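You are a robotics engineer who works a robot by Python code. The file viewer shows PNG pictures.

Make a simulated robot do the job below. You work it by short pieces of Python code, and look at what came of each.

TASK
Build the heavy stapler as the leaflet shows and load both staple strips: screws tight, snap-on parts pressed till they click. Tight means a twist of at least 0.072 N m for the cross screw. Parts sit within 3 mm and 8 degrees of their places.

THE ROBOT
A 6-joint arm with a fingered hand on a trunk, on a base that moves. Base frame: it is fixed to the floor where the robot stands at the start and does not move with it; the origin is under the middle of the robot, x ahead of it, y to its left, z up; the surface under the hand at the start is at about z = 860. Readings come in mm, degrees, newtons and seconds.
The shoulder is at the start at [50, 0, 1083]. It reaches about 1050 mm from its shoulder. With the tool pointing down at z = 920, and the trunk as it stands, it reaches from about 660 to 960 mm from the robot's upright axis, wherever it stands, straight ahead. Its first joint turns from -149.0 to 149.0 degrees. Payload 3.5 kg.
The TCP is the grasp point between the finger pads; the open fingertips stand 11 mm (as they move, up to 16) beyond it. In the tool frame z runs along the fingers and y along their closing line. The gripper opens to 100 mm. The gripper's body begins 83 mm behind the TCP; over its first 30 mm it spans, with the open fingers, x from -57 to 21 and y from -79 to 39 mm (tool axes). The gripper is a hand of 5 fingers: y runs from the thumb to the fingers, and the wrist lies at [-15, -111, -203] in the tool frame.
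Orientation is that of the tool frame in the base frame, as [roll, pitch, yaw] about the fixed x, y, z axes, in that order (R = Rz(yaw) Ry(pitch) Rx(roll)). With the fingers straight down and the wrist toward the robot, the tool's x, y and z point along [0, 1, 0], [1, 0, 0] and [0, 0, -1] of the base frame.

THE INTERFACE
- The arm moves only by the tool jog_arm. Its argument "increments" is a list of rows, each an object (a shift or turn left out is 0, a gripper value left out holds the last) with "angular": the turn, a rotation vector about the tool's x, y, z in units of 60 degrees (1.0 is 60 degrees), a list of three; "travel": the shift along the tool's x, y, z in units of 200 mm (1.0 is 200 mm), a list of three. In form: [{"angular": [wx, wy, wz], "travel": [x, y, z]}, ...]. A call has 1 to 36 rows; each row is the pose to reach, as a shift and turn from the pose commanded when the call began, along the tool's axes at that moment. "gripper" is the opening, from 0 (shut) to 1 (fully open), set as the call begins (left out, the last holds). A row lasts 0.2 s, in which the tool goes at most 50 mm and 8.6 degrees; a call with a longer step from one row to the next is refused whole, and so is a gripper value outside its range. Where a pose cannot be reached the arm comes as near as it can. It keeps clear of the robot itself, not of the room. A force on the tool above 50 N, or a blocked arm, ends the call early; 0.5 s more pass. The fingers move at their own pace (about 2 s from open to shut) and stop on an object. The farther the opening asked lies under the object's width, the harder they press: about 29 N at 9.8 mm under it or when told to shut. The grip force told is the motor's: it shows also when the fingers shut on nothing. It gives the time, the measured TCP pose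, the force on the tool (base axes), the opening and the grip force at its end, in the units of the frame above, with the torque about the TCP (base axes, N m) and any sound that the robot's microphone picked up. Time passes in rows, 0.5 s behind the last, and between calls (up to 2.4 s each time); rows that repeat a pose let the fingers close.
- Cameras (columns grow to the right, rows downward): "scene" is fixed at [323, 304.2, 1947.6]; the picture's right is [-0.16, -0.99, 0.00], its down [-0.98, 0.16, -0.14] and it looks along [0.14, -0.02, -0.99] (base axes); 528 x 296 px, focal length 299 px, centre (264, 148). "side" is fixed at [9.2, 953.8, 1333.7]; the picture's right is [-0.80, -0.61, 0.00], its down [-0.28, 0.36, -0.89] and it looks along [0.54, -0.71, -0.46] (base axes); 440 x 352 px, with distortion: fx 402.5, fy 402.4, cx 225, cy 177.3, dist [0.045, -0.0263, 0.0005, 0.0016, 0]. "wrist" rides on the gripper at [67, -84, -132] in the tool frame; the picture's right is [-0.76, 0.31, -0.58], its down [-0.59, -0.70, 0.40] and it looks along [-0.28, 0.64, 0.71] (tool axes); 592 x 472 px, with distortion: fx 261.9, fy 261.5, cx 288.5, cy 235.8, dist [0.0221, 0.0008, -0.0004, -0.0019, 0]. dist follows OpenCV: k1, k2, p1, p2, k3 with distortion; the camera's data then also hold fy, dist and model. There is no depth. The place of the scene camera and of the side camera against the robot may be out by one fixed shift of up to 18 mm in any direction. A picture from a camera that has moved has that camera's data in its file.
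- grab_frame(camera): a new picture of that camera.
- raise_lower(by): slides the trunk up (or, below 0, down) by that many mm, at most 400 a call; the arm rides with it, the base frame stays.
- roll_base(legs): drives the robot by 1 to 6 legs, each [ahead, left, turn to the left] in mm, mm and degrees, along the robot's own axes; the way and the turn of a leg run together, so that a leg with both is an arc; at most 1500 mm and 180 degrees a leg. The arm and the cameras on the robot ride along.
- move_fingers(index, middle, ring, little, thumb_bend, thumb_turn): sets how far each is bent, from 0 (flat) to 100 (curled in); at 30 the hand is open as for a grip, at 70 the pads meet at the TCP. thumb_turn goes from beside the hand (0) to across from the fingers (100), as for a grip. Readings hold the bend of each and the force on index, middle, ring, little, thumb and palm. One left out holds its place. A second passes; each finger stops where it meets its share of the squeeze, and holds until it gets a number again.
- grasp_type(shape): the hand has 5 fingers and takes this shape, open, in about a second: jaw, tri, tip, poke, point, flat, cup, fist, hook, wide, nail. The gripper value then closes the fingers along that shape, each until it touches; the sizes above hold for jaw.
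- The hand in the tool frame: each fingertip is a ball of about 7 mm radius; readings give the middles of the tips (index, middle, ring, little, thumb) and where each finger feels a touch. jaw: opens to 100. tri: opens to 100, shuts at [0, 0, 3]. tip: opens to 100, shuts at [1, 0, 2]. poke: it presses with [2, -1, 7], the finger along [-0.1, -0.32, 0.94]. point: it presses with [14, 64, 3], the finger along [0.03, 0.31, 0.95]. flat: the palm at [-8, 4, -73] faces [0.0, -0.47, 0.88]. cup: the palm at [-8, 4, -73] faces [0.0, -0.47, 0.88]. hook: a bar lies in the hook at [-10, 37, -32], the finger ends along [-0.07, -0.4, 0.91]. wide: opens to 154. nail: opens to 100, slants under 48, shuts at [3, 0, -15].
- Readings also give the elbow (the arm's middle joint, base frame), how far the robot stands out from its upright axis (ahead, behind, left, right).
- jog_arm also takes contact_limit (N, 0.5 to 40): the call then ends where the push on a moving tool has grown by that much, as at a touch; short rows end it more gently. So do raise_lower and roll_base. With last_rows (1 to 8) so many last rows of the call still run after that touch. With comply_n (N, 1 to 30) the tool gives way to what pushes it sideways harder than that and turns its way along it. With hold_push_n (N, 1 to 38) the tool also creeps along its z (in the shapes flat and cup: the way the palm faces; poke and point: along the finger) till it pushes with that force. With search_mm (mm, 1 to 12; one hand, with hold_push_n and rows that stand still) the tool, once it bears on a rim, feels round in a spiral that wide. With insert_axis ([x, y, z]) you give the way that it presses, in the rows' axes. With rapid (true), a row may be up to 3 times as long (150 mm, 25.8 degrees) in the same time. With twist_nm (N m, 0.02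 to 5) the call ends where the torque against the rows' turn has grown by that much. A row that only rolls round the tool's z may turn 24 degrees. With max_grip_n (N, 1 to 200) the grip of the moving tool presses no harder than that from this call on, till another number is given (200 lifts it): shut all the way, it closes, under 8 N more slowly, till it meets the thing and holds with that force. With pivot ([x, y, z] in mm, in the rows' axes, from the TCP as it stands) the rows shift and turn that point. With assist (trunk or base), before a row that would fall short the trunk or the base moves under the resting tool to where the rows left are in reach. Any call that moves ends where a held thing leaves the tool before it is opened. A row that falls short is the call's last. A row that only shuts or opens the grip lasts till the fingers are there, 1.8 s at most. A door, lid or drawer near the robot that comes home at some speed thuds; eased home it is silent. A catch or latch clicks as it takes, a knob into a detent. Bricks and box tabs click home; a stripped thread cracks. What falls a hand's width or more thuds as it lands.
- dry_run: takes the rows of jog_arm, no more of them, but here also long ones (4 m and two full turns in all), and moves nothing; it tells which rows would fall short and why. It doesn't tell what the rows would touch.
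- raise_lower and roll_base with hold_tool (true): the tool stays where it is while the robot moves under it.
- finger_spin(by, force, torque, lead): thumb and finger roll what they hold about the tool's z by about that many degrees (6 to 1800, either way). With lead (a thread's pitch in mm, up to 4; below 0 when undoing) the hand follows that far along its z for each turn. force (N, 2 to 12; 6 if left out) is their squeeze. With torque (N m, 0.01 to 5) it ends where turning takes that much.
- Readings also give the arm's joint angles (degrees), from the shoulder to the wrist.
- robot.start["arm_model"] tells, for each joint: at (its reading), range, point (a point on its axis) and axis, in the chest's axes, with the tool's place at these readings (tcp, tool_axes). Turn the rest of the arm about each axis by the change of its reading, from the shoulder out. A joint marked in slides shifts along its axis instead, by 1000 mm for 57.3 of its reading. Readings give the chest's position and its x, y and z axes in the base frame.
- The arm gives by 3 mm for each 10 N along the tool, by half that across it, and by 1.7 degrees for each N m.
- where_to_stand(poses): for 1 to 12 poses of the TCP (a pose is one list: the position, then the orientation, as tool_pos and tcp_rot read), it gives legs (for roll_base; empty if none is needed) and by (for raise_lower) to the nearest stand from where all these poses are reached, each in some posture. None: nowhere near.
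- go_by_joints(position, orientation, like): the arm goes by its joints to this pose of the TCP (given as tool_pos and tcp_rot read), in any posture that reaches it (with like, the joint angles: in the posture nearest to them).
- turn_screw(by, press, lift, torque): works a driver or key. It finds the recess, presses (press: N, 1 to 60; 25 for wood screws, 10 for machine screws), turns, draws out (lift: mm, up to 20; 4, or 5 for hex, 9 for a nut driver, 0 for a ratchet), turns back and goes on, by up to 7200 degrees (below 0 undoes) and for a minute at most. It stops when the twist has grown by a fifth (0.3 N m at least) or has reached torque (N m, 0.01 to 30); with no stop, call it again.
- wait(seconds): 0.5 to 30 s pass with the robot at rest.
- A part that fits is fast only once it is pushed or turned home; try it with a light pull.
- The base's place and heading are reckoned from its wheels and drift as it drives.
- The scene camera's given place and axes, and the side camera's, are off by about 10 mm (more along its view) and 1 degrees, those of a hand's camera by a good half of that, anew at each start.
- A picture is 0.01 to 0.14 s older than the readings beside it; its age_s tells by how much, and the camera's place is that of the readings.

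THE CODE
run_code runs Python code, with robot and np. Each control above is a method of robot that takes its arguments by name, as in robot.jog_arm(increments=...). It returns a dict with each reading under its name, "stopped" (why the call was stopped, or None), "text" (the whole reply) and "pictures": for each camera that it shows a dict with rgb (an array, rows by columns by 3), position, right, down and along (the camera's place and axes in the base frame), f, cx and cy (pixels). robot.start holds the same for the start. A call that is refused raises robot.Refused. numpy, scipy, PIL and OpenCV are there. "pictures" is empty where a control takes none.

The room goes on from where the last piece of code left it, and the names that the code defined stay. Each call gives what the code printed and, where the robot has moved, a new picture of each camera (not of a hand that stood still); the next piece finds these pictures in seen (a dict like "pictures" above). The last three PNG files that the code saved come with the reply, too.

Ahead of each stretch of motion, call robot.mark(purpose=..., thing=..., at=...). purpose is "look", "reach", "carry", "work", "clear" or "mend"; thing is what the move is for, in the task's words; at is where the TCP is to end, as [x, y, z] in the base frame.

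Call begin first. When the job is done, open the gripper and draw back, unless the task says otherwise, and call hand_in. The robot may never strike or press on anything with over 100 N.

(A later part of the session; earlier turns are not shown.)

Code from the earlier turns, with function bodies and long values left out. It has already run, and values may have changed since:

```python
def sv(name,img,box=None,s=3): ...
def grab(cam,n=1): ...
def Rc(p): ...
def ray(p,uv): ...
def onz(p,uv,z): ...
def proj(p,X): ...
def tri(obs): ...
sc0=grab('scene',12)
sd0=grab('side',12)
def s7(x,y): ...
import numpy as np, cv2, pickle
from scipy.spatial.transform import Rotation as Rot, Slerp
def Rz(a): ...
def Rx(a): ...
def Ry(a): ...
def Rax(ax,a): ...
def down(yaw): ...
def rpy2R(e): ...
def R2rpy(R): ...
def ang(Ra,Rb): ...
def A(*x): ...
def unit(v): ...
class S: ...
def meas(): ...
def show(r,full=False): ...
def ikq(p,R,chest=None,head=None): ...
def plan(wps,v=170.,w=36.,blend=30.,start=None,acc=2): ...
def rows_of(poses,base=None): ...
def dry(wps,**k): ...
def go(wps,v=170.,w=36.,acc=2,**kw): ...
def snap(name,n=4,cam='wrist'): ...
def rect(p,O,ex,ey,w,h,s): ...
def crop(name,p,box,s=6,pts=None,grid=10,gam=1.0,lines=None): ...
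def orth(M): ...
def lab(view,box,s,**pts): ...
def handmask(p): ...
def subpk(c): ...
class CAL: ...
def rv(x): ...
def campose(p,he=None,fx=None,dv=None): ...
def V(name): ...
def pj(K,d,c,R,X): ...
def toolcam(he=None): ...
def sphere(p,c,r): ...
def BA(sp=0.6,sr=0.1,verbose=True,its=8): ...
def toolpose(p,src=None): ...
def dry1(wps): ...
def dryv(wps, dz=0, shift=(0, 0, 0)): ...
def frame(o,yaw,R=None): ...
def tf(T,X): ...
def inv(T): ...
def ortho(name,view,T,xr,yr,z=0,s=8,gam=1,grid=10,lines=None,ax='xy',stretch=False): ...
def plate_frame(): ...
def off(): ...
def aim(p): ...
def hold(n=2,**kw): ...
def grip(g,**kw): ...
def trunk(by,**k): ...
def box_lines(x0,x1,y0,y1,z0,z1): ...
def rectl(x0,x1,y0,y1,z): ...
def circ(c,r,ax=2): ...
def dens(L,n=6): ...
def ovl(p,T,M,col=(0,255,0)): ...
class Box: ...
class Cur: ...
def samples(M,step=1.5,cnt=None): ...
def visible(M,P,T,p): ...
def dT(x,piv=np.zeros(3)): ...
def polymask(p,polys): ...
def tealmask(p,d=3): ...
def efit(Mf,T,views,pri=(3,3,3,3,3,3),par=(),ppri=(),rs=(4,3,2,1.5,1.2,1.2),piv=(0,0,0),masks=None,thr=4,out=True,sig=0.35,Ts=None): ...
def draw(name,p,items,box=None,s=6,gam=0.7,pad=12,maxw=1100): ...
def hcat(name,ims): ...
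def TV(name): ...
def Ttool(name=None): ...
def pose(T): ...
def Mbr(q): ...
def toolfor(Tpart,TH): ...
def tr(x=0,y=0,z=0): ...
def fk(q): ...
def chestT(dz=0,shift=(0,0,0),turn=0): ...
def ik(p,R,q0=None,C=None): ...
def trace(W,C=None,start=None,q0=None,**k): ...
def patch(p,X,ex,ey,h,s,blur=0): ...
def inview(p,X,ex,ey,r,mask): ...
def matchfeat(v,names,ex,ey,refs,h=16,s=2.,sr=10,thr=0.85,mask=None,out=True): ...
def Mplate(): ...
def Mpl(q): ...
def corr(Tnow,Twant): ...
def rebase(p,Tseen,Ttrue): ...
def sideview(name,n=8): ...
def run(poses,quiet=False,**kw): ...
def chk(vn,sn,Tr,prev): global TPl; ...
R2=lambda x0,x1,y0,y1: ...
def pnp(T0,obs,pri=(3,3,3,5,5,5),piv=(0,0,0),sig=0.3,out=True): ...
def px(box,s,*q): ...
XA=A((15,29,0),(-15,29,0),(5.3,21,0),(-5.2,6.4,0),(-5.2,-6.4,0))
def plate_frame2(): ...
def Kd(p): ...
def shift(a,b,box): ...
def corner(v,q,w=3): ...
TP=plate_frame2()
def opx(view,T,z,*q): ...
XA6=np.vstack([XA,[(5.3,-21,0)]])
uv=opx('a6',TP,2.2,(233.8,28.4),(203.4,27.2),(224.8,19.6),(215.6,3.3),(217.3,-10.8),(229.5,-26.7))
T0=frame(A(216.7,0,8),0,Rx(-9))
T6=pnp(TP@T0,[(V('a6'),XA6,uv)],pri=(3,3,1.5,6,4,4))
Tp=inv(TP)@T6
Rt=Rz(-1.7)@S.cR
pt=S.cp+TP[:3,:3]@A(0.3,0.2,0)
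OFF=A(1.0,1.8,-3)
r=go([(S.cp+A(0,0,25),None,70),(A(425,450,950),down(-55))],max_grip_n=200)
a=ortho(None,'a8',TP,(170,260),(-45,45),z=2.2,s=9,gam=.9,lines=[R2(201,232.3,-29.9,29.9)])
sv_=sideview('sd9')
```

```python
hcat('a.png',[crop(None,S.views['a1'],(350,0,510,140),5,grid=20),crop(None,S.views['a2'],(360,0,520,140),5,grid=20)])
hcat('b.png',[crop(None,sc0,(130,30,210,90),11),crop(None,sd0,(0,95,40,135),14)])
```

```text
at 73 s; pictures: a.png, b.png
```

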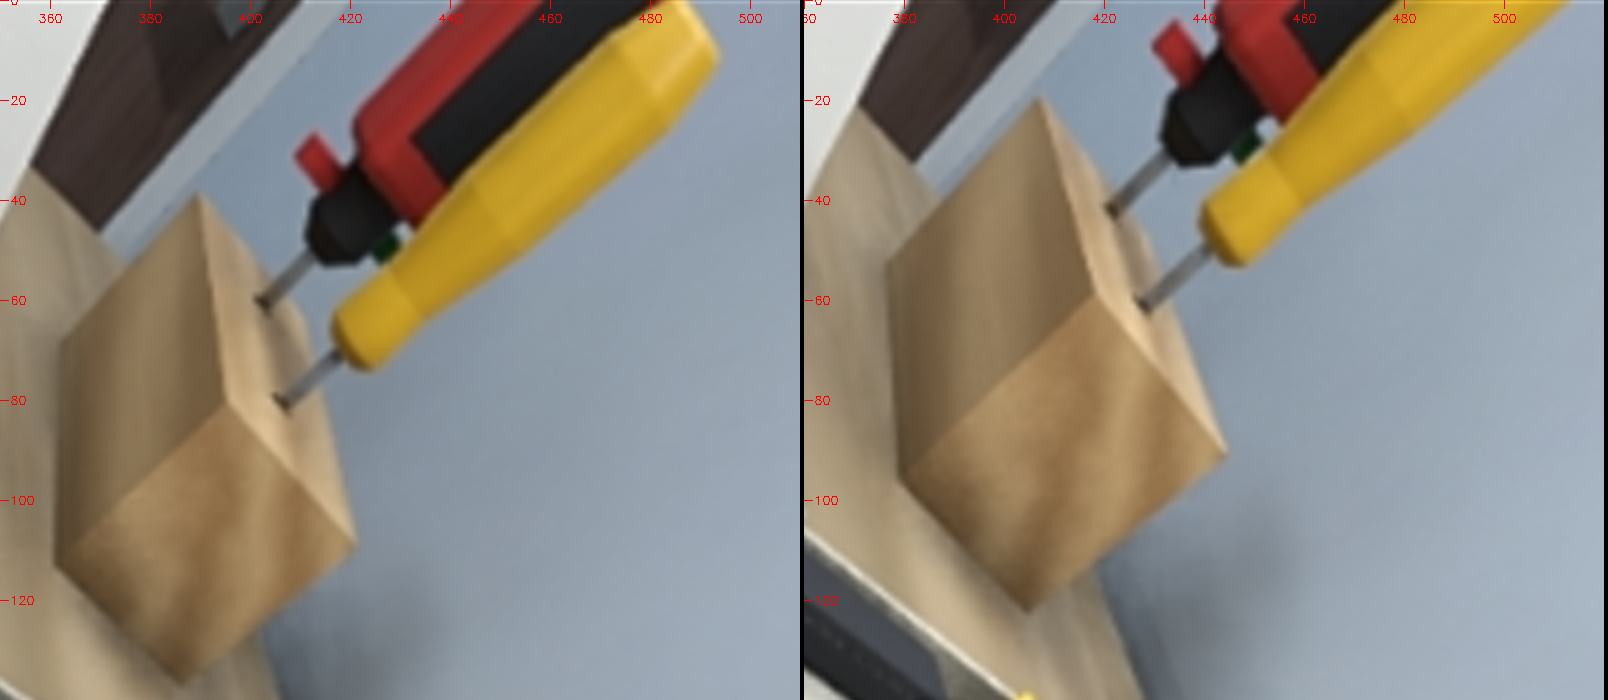

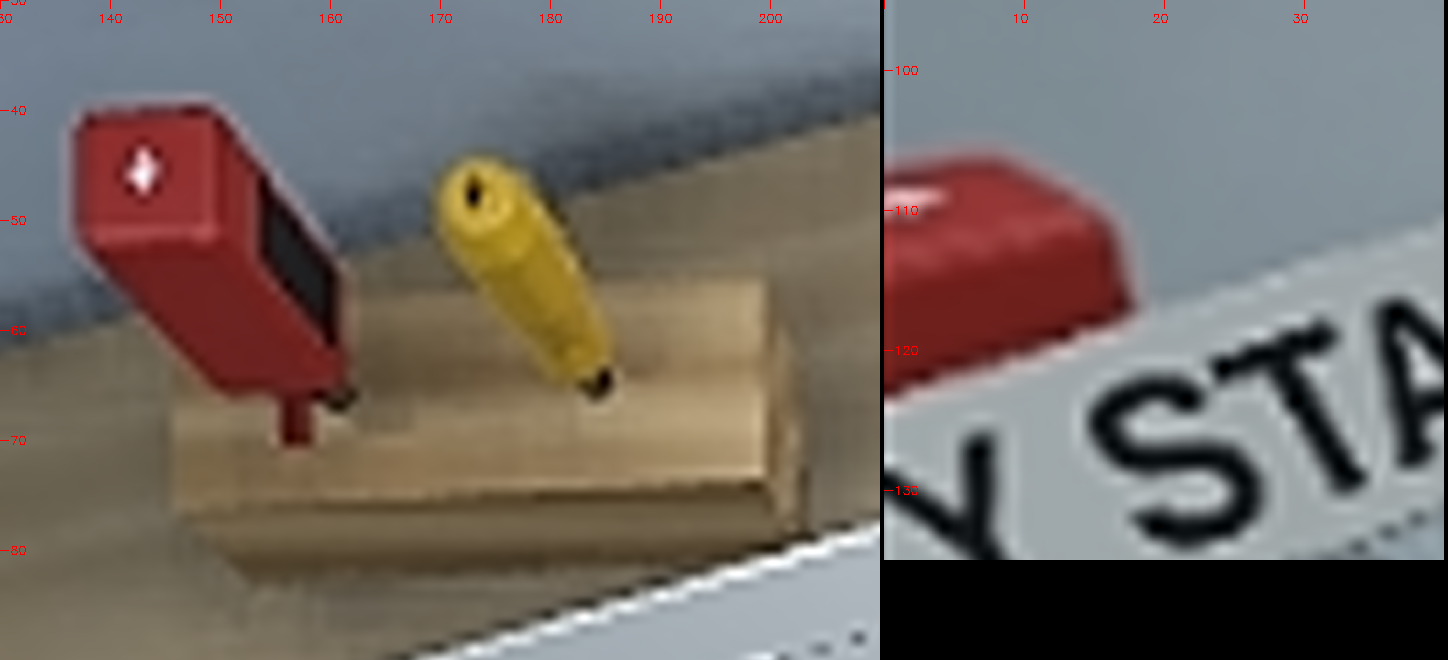

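```python
a1,a2,sc,sd=V('a1'),V('a2'),V('sc'),V('sd')
for n,o in dict(hole=[(a1,(402.4,60.4)),(a2,(421.6,41.8)),(sc,(161.3,66.3))],yh=[(a1,(406.4,80.6)),(a2,(427.8,61)),(sc,(184.8,64.8))],
   NR=[(a1,(395,80.4)),(a2,(418.4,59)),(sc,(199.3,73.8))],FR=[(a1,(421.4,108.6)),(a2,(444.6,91)),(sc,(199.5,55.5))],NL=[(a1,(389.6,38.4)),(a2,(407.2,19.4)),(sc,(145.7,76.8))],
   top=[(sc,(142.9,45.6)),(sd,(0,109.2))],topFR=[(sc,(149.5,39.5)),(sd,(7.5,106.3))],topNR=[(sc,(149.8,51.6)),(sd,(16,111))],bar=[(a1,(411,29)),(a2,(432,6.5)),(sc,(156.8,70))],
   ytop=[(a1,(490,6)),(sc,(173,47.3))],nose=[(a1,(412.6,50.6)),(a2,(433,30.4))],bodyb=[(a1,(424,32)),(sc,(160,65))]).items():
    print(n,*tri(o))
# wall behind the table
for uv in ((104,69),(300,19.5),(382,0)): print(onz(sc,uv,862))
print(onz(sc,(138,224),862),onz(sc,(434,139),862))
print('shelf',[onz(sc,(88,27),z) for z in (1300,1400,1500)])
```

```text
hole [801.03 598.75 928.28] [array([0.5, 0.1]), array([0.1, 0.3]), array([-0.1,  0.4])]
yh [793.51 515.06 928.15] [array([0.5, 0. ]), array([0.2, 0.4]), array([-0.1,  0.4])]
NR [753.71 467.77 926.97] [array([0.3, 0. ]), array([-0.4, -0. ]), array([ 0., -0.])]
FR [821.08 458.41 927.84] [array([0.2, 0.4]), array([ 0.1, -0.2]), array([-0.1,  0.2])]
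NL [774.3  658.25 925.73] [array([-0. , -0.2]), array([-0.4, -0.1]), array([ 0. , -0.2])]
top [ 802.14  601.85 1085.34] [array([-0.2, -0.1]), array([0.3, 0.1])]
topFR [ 819.56  579.8  1082.69] [array([0.1, 0.1]), array([-0.2, -0.1])]
topNR [ 780.75  583.46 1081.8 ] [array([0.1, 0. ]), array([-0.1, -0. ])]
bar [772.13 604.83 965.35] [array([0.4, 0.1]), array([0.4, 0.4]), array([-0.1,  0.5])]
ytop [ 798.49  518.98 1053.15] [array([0.5, 0.2]), array([-0.1,  0.2])]
nose [795.32 587.96 950.03] [array([-0., -0.]), array([0., 0.])]
bodyb [784.88 587.9  977.26] [array([-0.3, -0.2]), array([ 0. , -0.2])]
[858.45 834.22 862.  ]
[939.91  61.84 862.  ]
[ 970.12 -271.55  862.  ]
[264.38 763.43 862.  ] [ 396.21 -342.02  862.  ]
shelf [array([ 744.9 ,  648.51, 1300.  ]), array([ 677.6 ,  595.34, 1400.  ]), array([ 610.3 ,  542.17, 1500.  ])]
at 73 s; pictures: none, as the robot has not moved
```

```python
crop('a.png',sc0,(40,0,240,80),7)
crop('b.png',sd0,(0,0,260,120),5,gam=.8)
hcat('c.png',[crop(None,S.views[v],(300,0,592,200),1.8,grid=50) for v in('l1','l2','l3')])
```

```text
at 73 s; pictures: a.png, b.png, c.png
```

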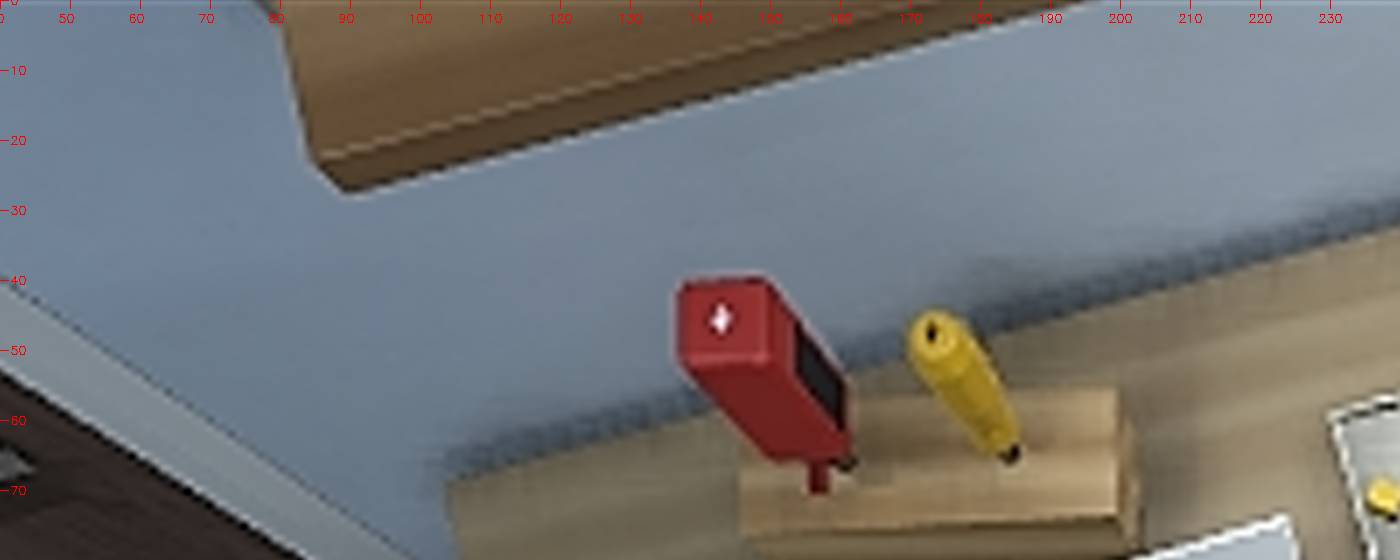

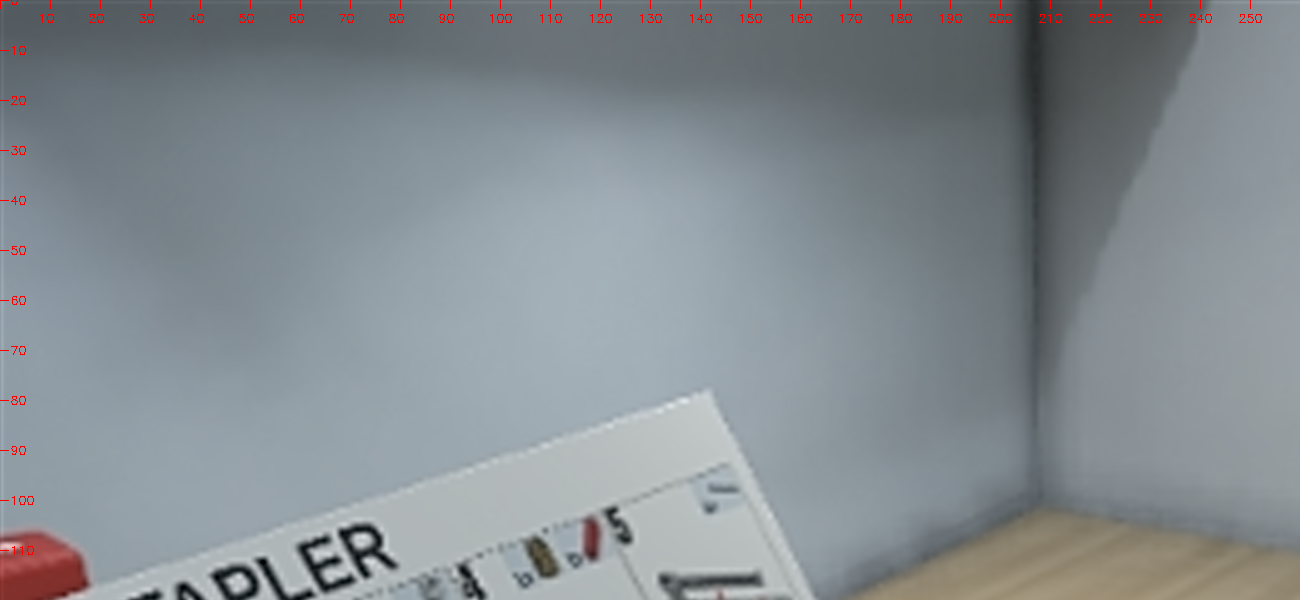

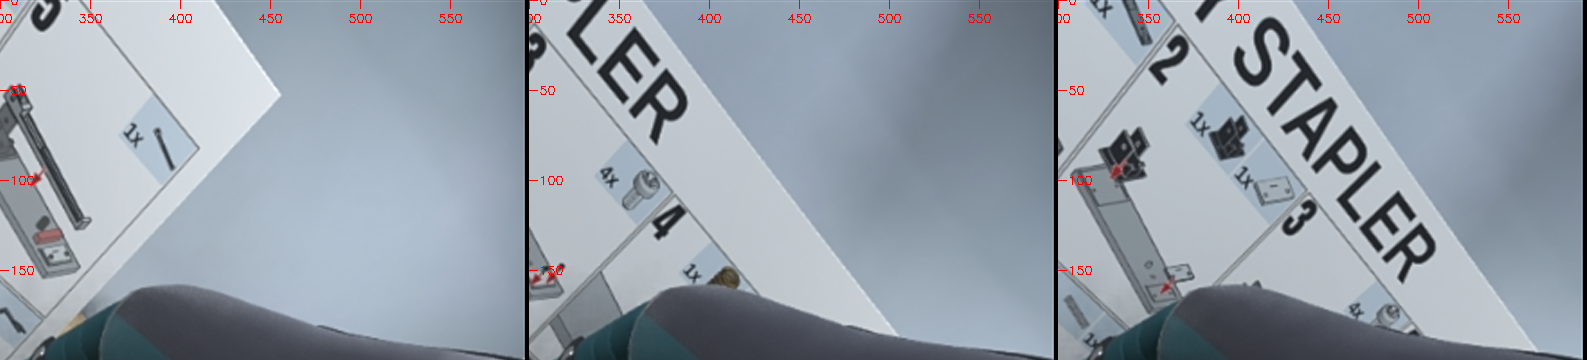

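```python
robot.mark(purpose='reach',thing='electric cross driver',at=[801,600,1056])
Rl=down(-10)@Rx(-22); print(Rl[:,2])
W=[(A(480,420,1060),down(-35)),(A(585,380,1225),Rl)]
Q=trace(W); dry(W)
```

```text
[ 0.37 -0.07 -0.93]
n 12 min [ -60.2   88.1    0.     4.8  -48.6 -102.4   55.5] max [-47.8 109.8   0.    7.3 -34.3 -75.2 110.5] end [-47.8 109.8   0.    4.8 -48.6 -75.2  55.5] bad []
12 every row is in reach
fingertips at the last pose, as now bent (base frame): [[585.0, 387.0, 1239.0], [555.0, 379.0, 1258.0], [547.0, 365.0, 1264.0], [544.0, 356.0, 1272.0], [578.0, 385.0, 1235.0]]
at 73 s; pictures: scene, wrist, side
```

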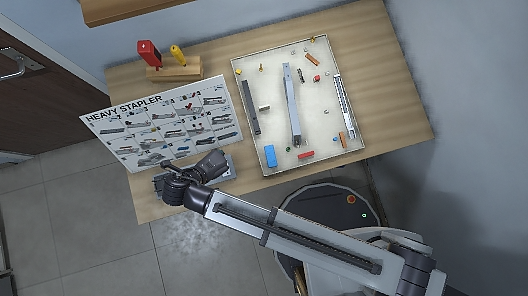

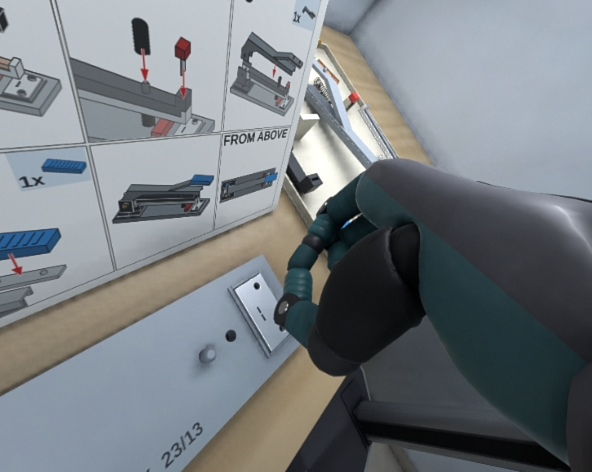

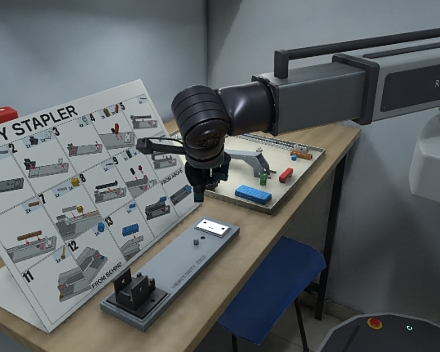

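```python
W=[(A(480,420,1060),down(-35)),(A(572,380,1200),Rl)]
r=go(W,gripper=0.7)
r=robot.grasp_type(shape='jaw'); S.last=r
p=snap('d0',4)
def roll(legs,**k):
    T0=frame(A(*S.last['chest position']),0,orth(np.array(S.last['chest axes']).T)); o=off()
    r=robot.roll_base(legs=legs,**k); S.last=r
    T1=frame(A(*r['chest position']),0,orth(np.array(r['chest axes']).T))
    if not k.get('hold_tool'):
        D=T1@inv(T0); yaw=np.degrees(np.arctan2(D[1,0],D[0,0])); S.cR=Rz(yaw)@S.cR
    S.cp=meas()[0]-OFF
    show(r); print(r['robot x, y, heading'],r['chest position'],r['chest axes'][0],np.degrees(Rot.from_matrix(meas()[1]@S.cR.T).as_rotvec())); return r
r=roll([[-25,190,0]])
p=snap('d1',4)
```

```text
t 75.2 pos [574.8, 381.5, 1195.9] rot [158.2, 0.1, 80.2] F [-0.2, 0.1, 0.0] T [-0.03, 0.02, 0.03] w 70.2 gf 0.0 stop None
    joints allow a turn about the tool's z of: [70.0, -120.0]
    meas-cmd [ 2.8  1.5 -4.1] [-0.06  0.21  0.2 ] q [-48.8, 107.1, 0.0, 4.0, -49.4, -74.1, 58.0] chest z 1181.0
t 78.1 pos [548.4, 573.7, 1195.8] rot [158.1, 0.1, 80.2] F [1.5, 0.4, 0.2] T [-0.03, 0.0, 0.01] w 99.6 gf 0.0 stop None
[-28.7, 194.3, 0.1] [-26.6, 193.7, 1179.5] [1.0, 0.0005, 0.001] [-0.08  0.12  0.17]
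at 78 s; pictures: scene, wrist, side
```

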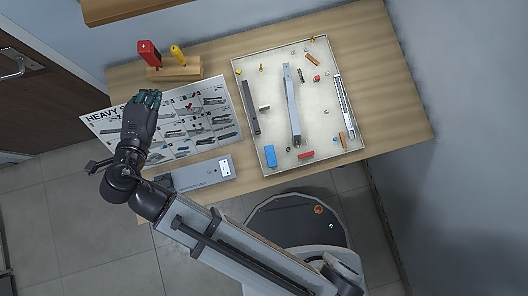

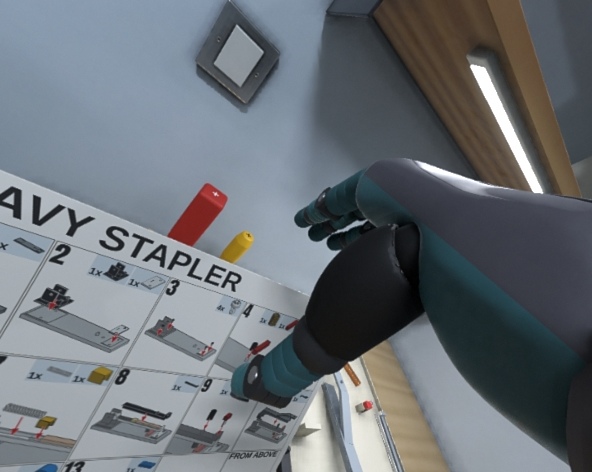

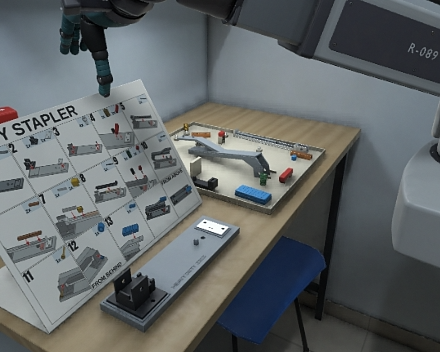

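```python
d1=V('d1')
def onplane(p,uv,P0,n):
    v=ray(p,uv); c=np.array(p['position']); return np.squeeze(c+v*(((P0-c)@n)/(v@n))[:,None])
wn=unit(A(0.994,0.106,0)); wp=A(859,834,862)
print('back',onplane(d1,[(372,15),(478,175)],wp,wn))
print('switch',onplane(d1,[(228,0),(280,52),(246,110),(194,62)],wp-wn*8,wn))
for z in(1380,1400,1420,1440): print(z,onz(d1,[(487,0),(560,195)],z),onz(sc,[(89.3,27.8),(196,0)],z))
for z in(1370,1390,1410): print('lamp',z,onz(d1,[(470,66),(486,66),(533,192)],z))
a=crop(None,S.views['d1'],(160,170,270,280),7); b=crop(None,S.views['d0'],(0,0,592,472),1.6,grid=100); hcat('a.png',[a,b])
print(proj(d1,[(802.1,601.8,1084.5),(798.5,519,1053)]))
```

```text
back [[ 887.36  568.03 1395.01]
 [ 928.23  184.81 1392.97]]
switch [[ 863.55  715.91 1281.74]
 [ 872.    636.65 1284.2 ]
 [ 872.7   630.13 1195.47]
 [ 863.5   716.4  1200.39]]
1380 [[ 631.76  572.61 1380.  ]
 [ 664.79  345.57 1380.  ]] [[ 688.9   603.5  1380.  ]
 [ 715.46  381.5  1380.  ]]
1400 [[ 672.96  554.88 1400.  ]
 [ 712.86  280.61 1400.  ]] [[ 675.52  592.95 1400.  ]
 [ 701.14  378.78 1400.  ]]
1420 [[ 714.16  537.15 1420.  ]
 [ 760.93  215.65 1420.  ]] [[ 662.13  582.41 1420.  ]
 [ 686.82  376.05 1420.  ]]
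1440 [[ 755.35  519.42 1440.  ]
 [ 808.99  150.69 1440.  ]] [[ 648.75  571.86 1440.  ]
 [ 672.51  373.32 1440.  ]]
lamp 1370 [[ 660.79  533.07 1370.  ]
 [ 641.7   534.88 1370.  ]
 [ 685.19  347.14 1370.  ]]
lamp 1390 [[ 713.51  504.11 1390.  ]
 [ 689.98  506.33 1390.  ]
 [ 743.57  275.01 1390.  ]]
lamp 1410 [[ 766.23  475.14 1410.  ]
 [ 738.27  477.78 1410.  ]
 [ 801.95  202.87 1410.  ]]
[[215.84 193.22]
 [248.04 234.61]]
at 78 s; pictures: a.png
```

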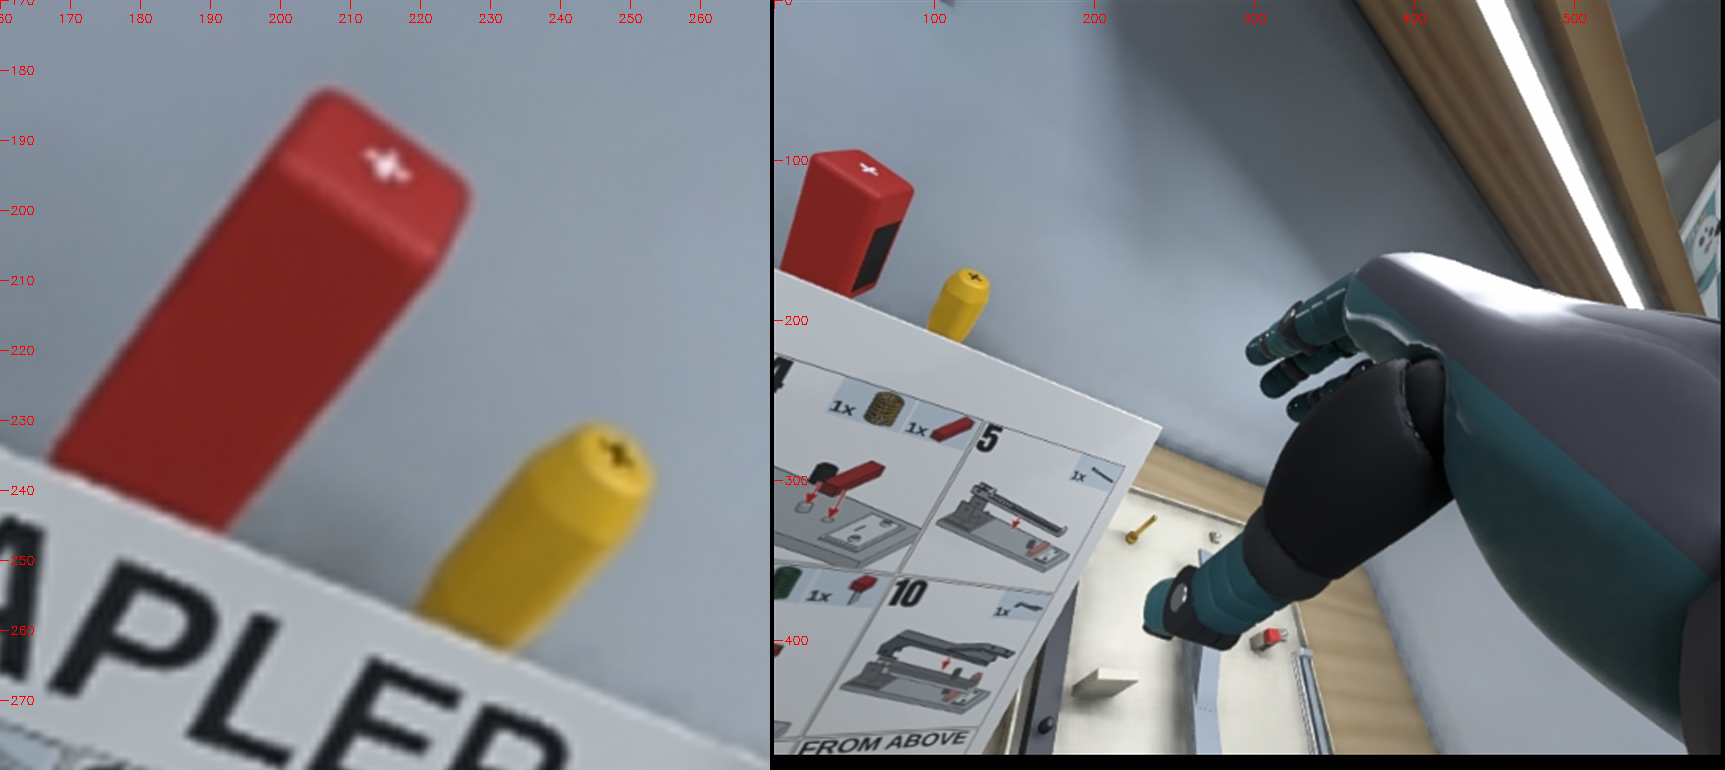

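```python
OFF=off()*0+A(1.5,1.8,-3.5)
W=[(A(640,583,1192),down(-8)@Rx(-22)),(A(725,592,1170),down(-7)@Rx(-20)),(A(790,599,1118),down(-6.5)@Rx(-7),110),(A(801.5,600.5,1100)-OFF,down(-6.5),70)]
for p_,R_ in plan(W,v=150): print(p_.round(),(p_+R_@A(-15,-111,-203)).round(),(p_+R_@A(0,-48,10)).round())
Q=trace(W,v=150)
r=go(W,v=150,gripper=0.64)
p=snap('d2',6); crop('a.png',p,(130,190,380,420),5,grid=20)
```

```text
[ 555.  573. 1198.] [ 376.  589. 1345.] [ 515.  580. 1171.]
[ 574.  575. 1197.] [ 395.  590. 1344.] [ 534.  582. 1170.]
[ 601.  578. 1195.] [ 422.  591. 1341.] [ 561.  585. 1168.]
[ 629.  582. 1192.] [ 450.  592. 1339.] [ 589.  587. 1165.]
[ 656.  585. 1187.] [ 478.  594. 1335.] [ 616.  590. 1160.]
[ 683.  588. 1181.] [ 507.  596. 1331.] [ 643.  593. 1154.]
[ 710.  590. 1173.] [ 535.  597. 1326.] [ 668.  596. 1147.]
[ 731.  593. 1163.] [ 562.  598. 1322.] [ 689.  598. 1139.]
[ 748.  595. 1151.] [ 587.  599. 1318.] [ 705.  600. 1129.]
[ 765.  596. 1138.] [ 613.  599. 1314.] [ 720.  601. 1119.]
[ 780.  598. 1126.] [ 639.  599. 1310.] [ 734.  603. 1109.]
[ 792.  599. 1114.] [ 664.  598. 1307.] [ 745.  604. 1100.]
[ 798.  599. 1106.] [ 681.  597. 1307.] [ 751.  604. 1095.]
[ 800.  599. 1104.] [ 688.  596. 1306.] [ 752.  604. 1094.]
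n 14 min [-48.3  99.3   0.    4.2 -49.2 -73.8  40. ] max [-31.2 107.4   0.   17.6 -23.  -62.5  57.6] end [-31.2  99.3   0.   17.6 -23.  -70.1  40. ] bad []
t 81.4 pos [800.5, 600.0, 1099.6] rot [179.8, 0.2, 83.8] F [0.0, 0.0, -0.4] T [0.03, 0.01, -0.01] w 64.3 gf 0.0 stop None
    joints allow a turn about the tool's z of: [20.0, -70.0]
    meas-cmd [ 0.5  1.3 -3.9] [-0.22 -0.18  0.3 ] q [-31.3, 99.0, 0.0, 17.6, -23.3, -69.7, 39.9] chest z 1181.3
at 81 s; pictures: scene, wrist, side, a.png
```

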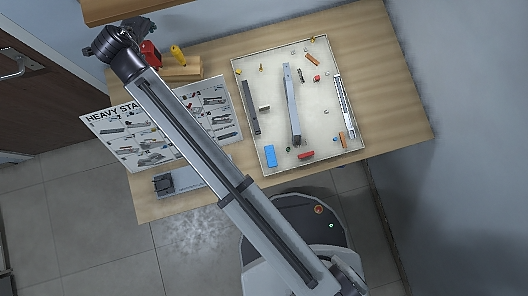

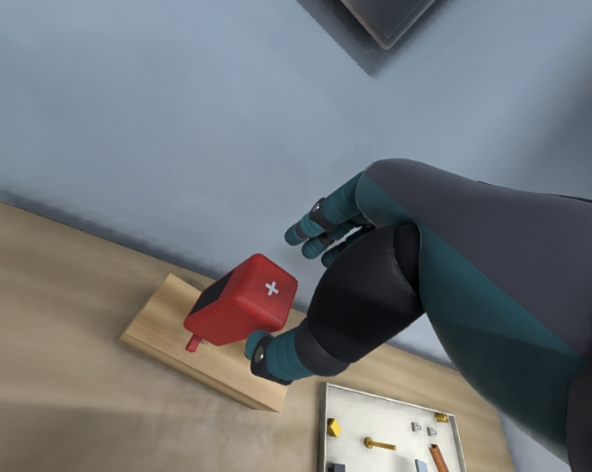

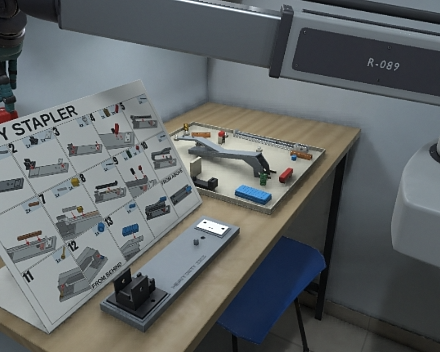

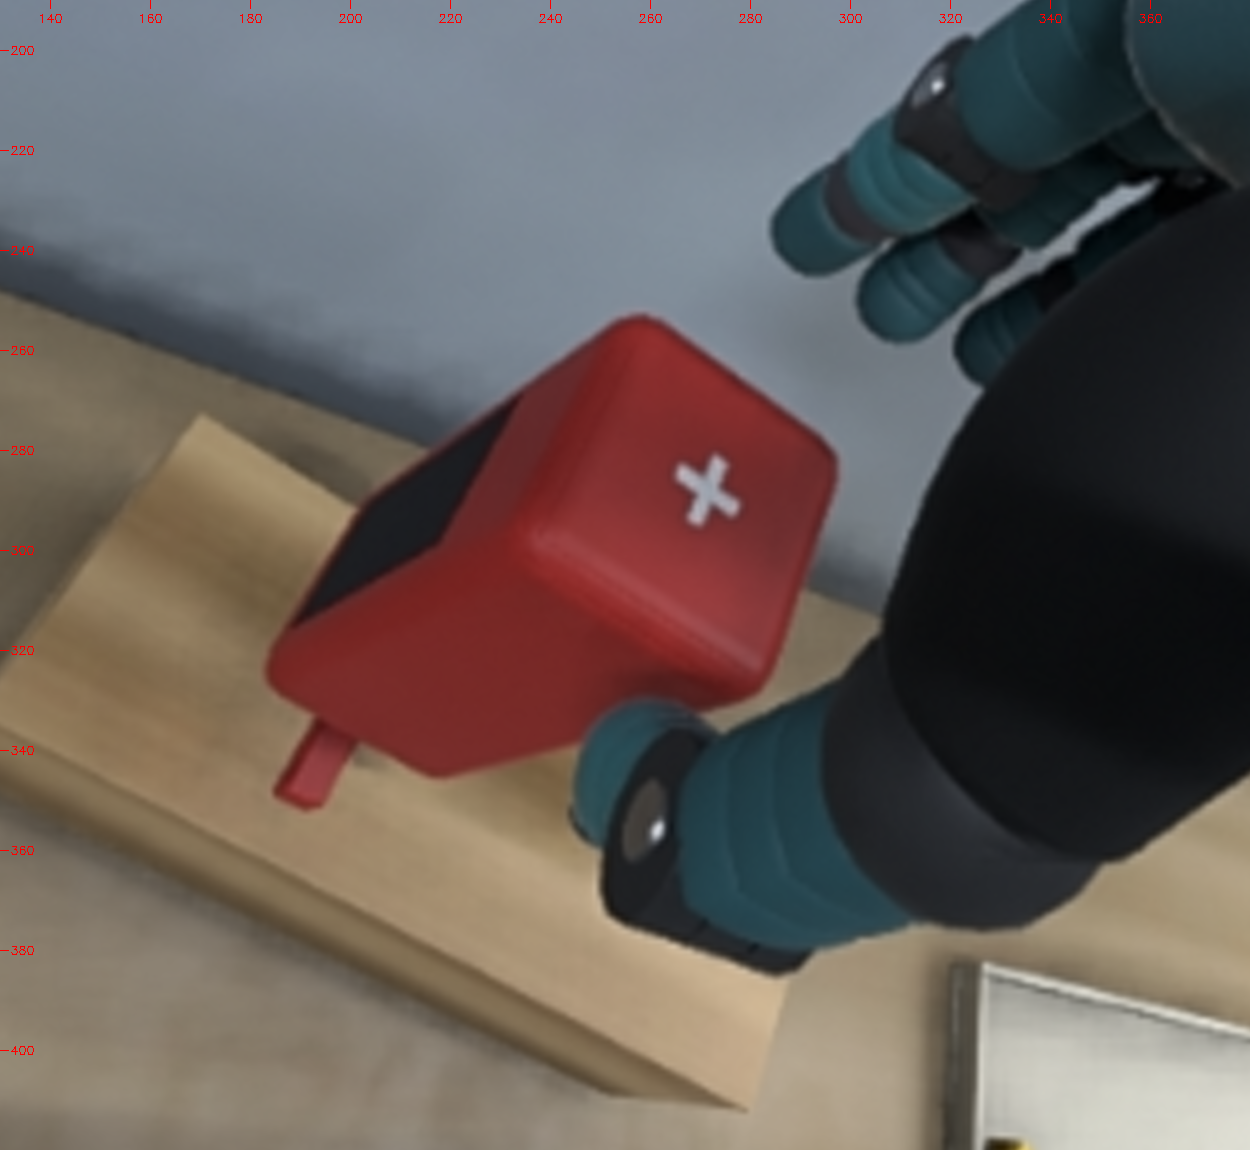

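```python
d2=V('d2')
print(tri([(d1,(215.2,193.5)),(d2,(271.4,288.1))]))
print(tri([(d1,(215.2,193.5)),(d2,(271.4,288.1)),(V('d0'),(59.4,105.6))]))
TD=frame(A(801.5,601.5,1084),-6.5)
def Mdr(q):
    a,b,L=q; return [Box(-a,a,-b,b,-L,0)]
a=ortho(None,'d2',TD,(-40,40),(-40,40),z=0,s=9,lines=[R2(-19,19,-19,19)])
b=draw(None,d2,[(Mdr((19,19,108)),TD)],maxw=800); hcat('a.png',[a,b])
```

```text
(array([ 799.92,  602.22, 1084.94]), [array([0.3, 0. ]), array([-0.7, -0.1])])
(array([ 800.35,  601.97, 1084.85]), [array([0.5, 0. ]), array([-0.3, -0.5]), array([-0.6,  0.1])])
at 81 s; pictures: a.png
```

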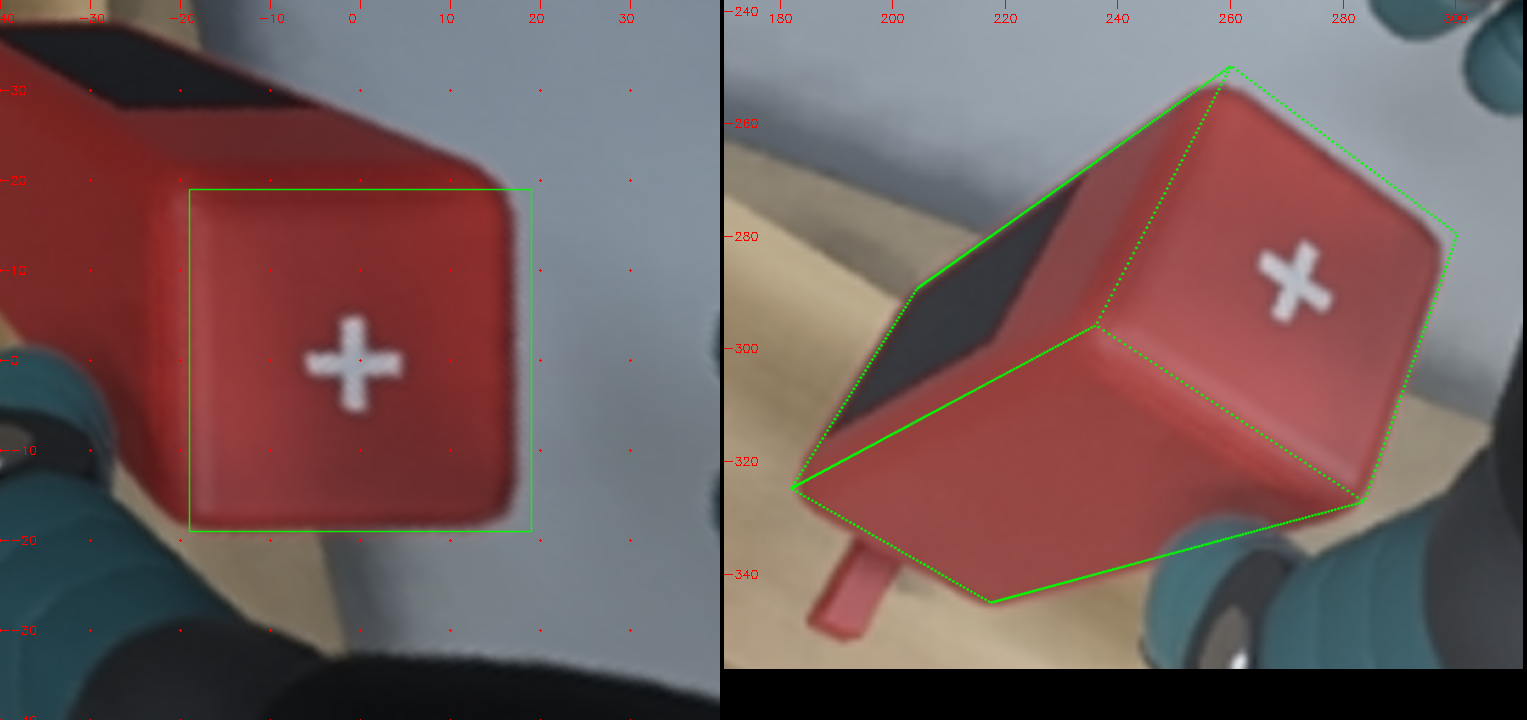

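```python
OFF=A(1.0,1.5,-3.8); c=A(800.5,600.9,0)-OFF; Rd=down(-6.7)
r=go([(c+A(0,0,1055),Rd)],v=80)
r=go([(c+A(0,0,1022),Rd)],v=25,contact_limit=3); print(r['fingertips'],r['finger forces'])
p=snap('d3',4); crop('a.png',p,(150,150,450,420),4,grid=20)
```

```text
t 82.8 pos [803.0, 600.9, 1055.6] rot [-180.0, 0.1, 83.4] F [0.8, -1.1, -0.6] T [0.01, 0.0, -0.02] w 64.3 gf 0.0 stop None
    joints allow a turn about the tool's z of: [20.0, -70.0]
    meas-cmd [ 3.5  1.5 -3.2] [-0.1   0.01  0.1 ] q [-31.4, 95.7, 0.0, 17.4, -23.7, -66.9, 41.7] chest z 1181.3
t 85.1 pos [801.3, 600.6, 1022.7] rot [-180.0, 0.1, 83.5] F [0.5, 0.1, 0.5] T [-0.01, 0.03, 0.0] w 64.3 gf 0.0 stop None
    joints allow a turn about the tool's z of: [20.0, -80.0]
    meas-cmd [ 1.8  1.2 -3.1] [-0.1   0.01  0.2 ] q [-31.4, 93.3, 0.0, 17.2, -24.1, -64.7, 42.8] chest z 1181.3
[[6.1, 38.6, 3.4], [-11.3, 38.9, 4.5], [-26.6, 40.2, 0.4], [-42.8, 40.3, -15.2], [0.0, -40.1, 3.5]] [0.0, 0.0, 0.0, 0.0, 0.0, 0.0]
at 85 s; pictures: scene, wrist, side, a.png
```

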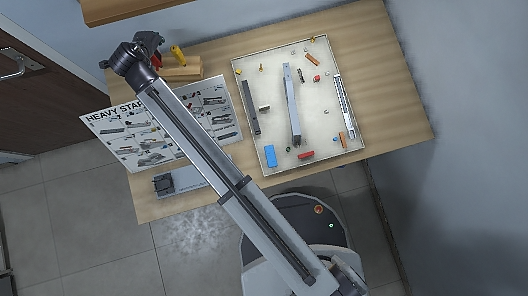

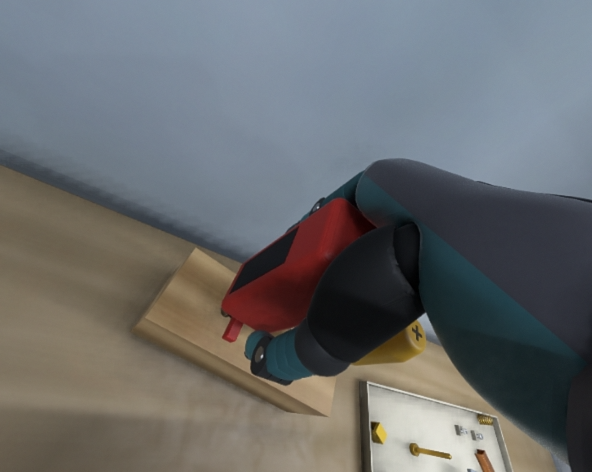

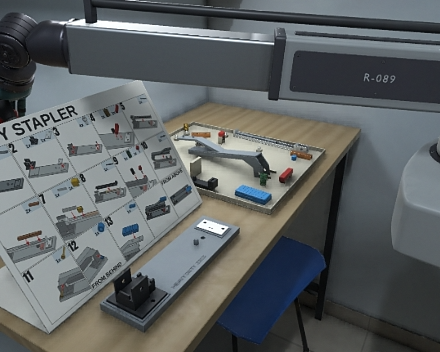

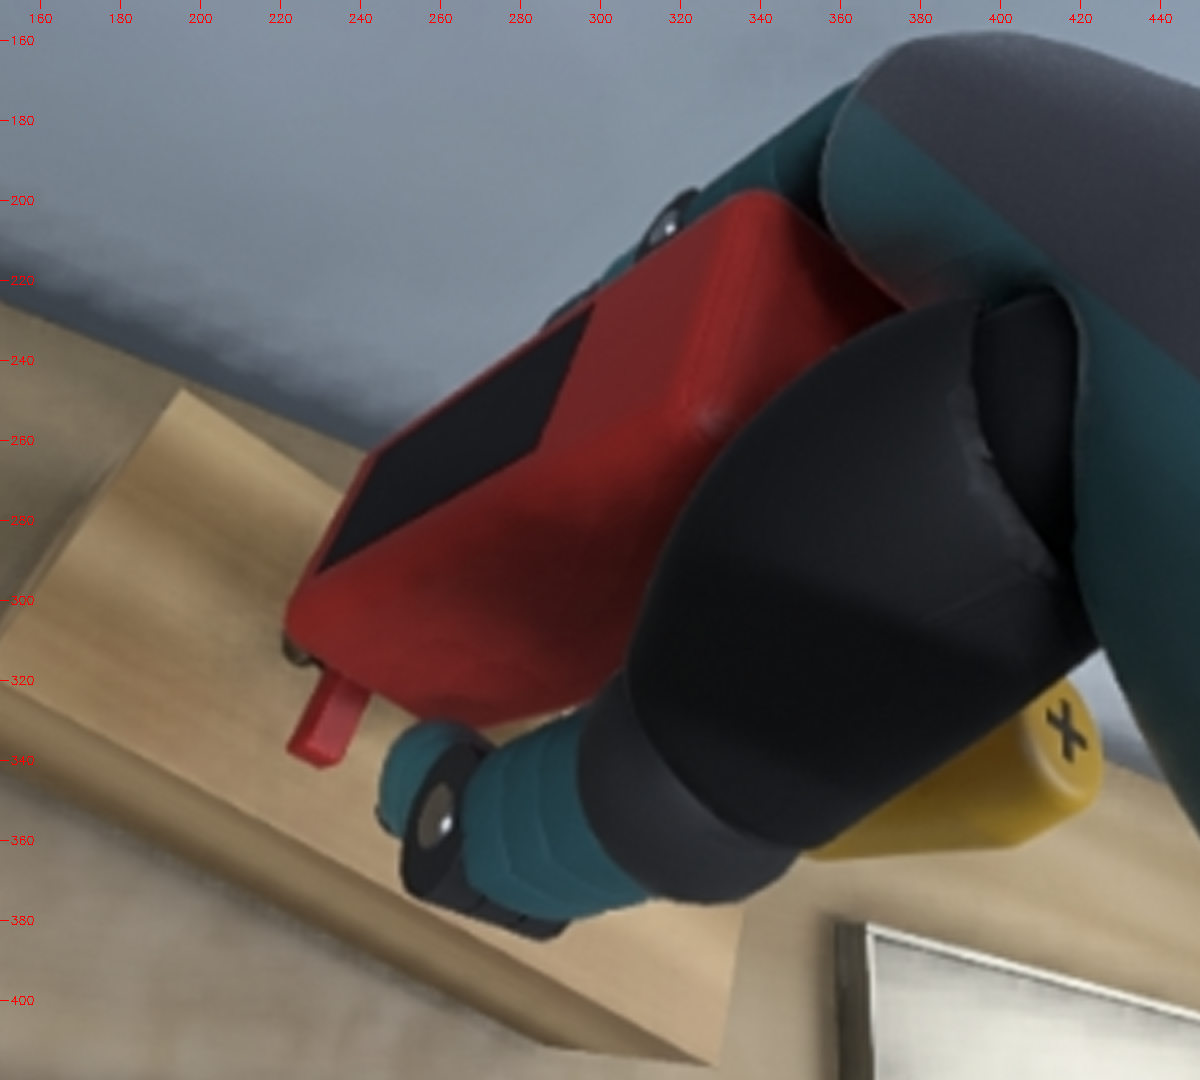

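```python
r=grip(0.0,max_grip_n=200)
p=snap('d4',4); print(r['text'])
```

```text
t 87.0 pos [801.7, 600.5, 1022.6] rot [-180.0, 0.1, 83.4] F [-0.2, 0.1, 1.2] T [0.02, 0.0, -0.04] w 36.7 gf 28.9 stop None
    mean force: [0.36, -0.08, -0.06] | touch: [[5.8, 19.3, 3.3], [-11.1, 18.9, 4.7], -, -, [-0.7, -23.6, 3.4]] | joints allow a turn about the tool's z of: [20.0, -80.0]
    meas-cmd [ 2.2  1.1 -3.2] [-0.1   0.01  0.1 ] q [-31.4, 93.3, 0.0, 17.2, -24.1, -64.7, 42.8] chest z 1181.3
    tips [[5.8, 24.0, 4.2], [-10.7, 25.3, 4.5], [-27.8, 17.1, 0.4], [-42.6, 44.9, -17.4], [1.0, -29.4, 3.2]] ff [3.5, 1.1, 0.0, 0.0, 4.5, 0.0]
time_s: 87.0
tool_pos: [801.7, 600.5, 1022.6]
tcp_rot: [-180.0, 0.1, 83.4]
ft_force: [-0.2, 0.1, 1.2]
mean force: [0.36, -0.08, -0.06]
wrist_torque: [0.02, 0.0, -0.04]
grip_width: 36.7
gripper_force: 28.9
shape: jaw
bend: [56.0, 56.0, 61.0, 40.0, 54.0, 100.0]
finger forces: [3.5, 1.1, 0.0, 0.0, 4.5, 0.0]
fingertips: [[5.8, 24.0, 4.2], [-10.7, 25.3, 4.5], [-27.8, 17.1, 0.4], [-42.6, 44.9, -17.4], [1.0, -29.4, 3.2]]
touch: [[5.8, 19.3, 3.3], [-11.1, 18.9, 4.7], -, -, [-0.7, -23.6, 3.4]]
joint angles: [-31.4, 93.3, 0.0, 17.2, -24.1, -64.7, 42.8]
elbow: [606.8, 543.1, 1220.7]
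joints allow a turn about the tool's z of: [20.0, -80.0]
trunk travel left (down, up): [-676.0, 34.0]
robot x, y, heading: [-28.6, 193.9, 0.1]
stands out: [885.0, 321.0, 506.0, 310.0]
chest position: [-25.3, 193.1, 1181.3]
chest axes: [[1.0, 0.0005, 0.0003], [-0.0005, 1.0, -0.0015], [-0.0003, 0.0015, 1.0]]
at 87 s; pictures: scene, wrist, side
```

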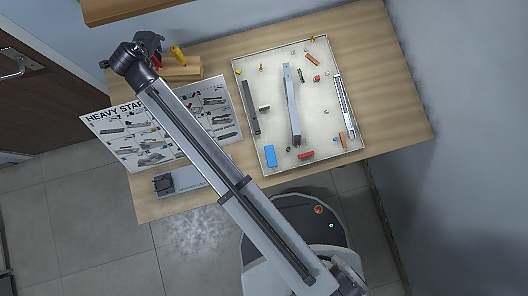

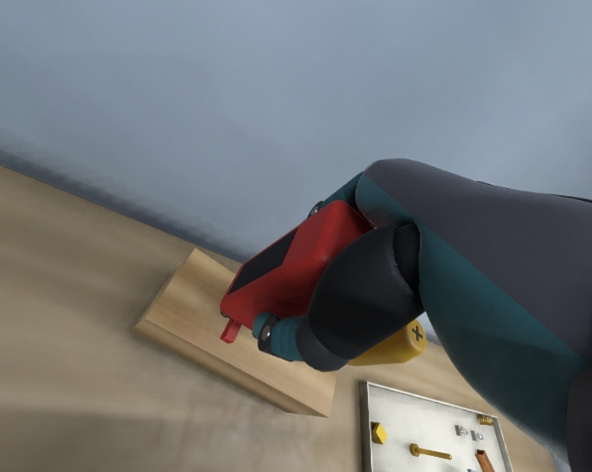

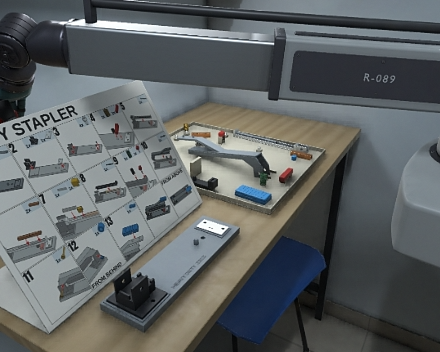

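```python
robot.mark(purpose='carry',thing='electric cross driver',at=[809,112,1035])
r=go([(S.cp+A(0,0,72),None)],v=25,contact_limit=12); print(r['fingertips'],r['finger forces'])
p=snap('d5',6); crop('a.png',p,(150,180,380,380),5.5,grid=20)
```

```text
t 90.7 pos [800.4, 601.5, 1093.8] rot [-180.0, 0.1, 83.5] F [0.2, -0.1, -2.5] T [0.03, 0.02, 0.01] w 30.2 gf 29.2 stop None
    touch: [[7.8, 19.6, 4.3], [-10.5, 19.1, 3.3], -, -, [1.6, -22.3, 2.6]] | joints allow a turn about the tool's z of: [20.0, -70.0]
    meas-cmd [ 0.9  2.1 -4. ] [-0.1   0.01  0.2 ] q [-31.4, 98.6, 0.0, 17.6, -23.2, -69.5, 40.5] chest z 1181.3
[[8.3, 23.5, 3.8], [-11.2, 24.7, 4.0], [-26.6, 16.5, 0.7], [-42.9, 37.3, -12.7], [1.5, -26.6, 3.4]] [17.7, 8.4, 0.0, 0.0, 26.1, 0.0]
at 91 s; pictures: scene, wrist, side, a.png
```

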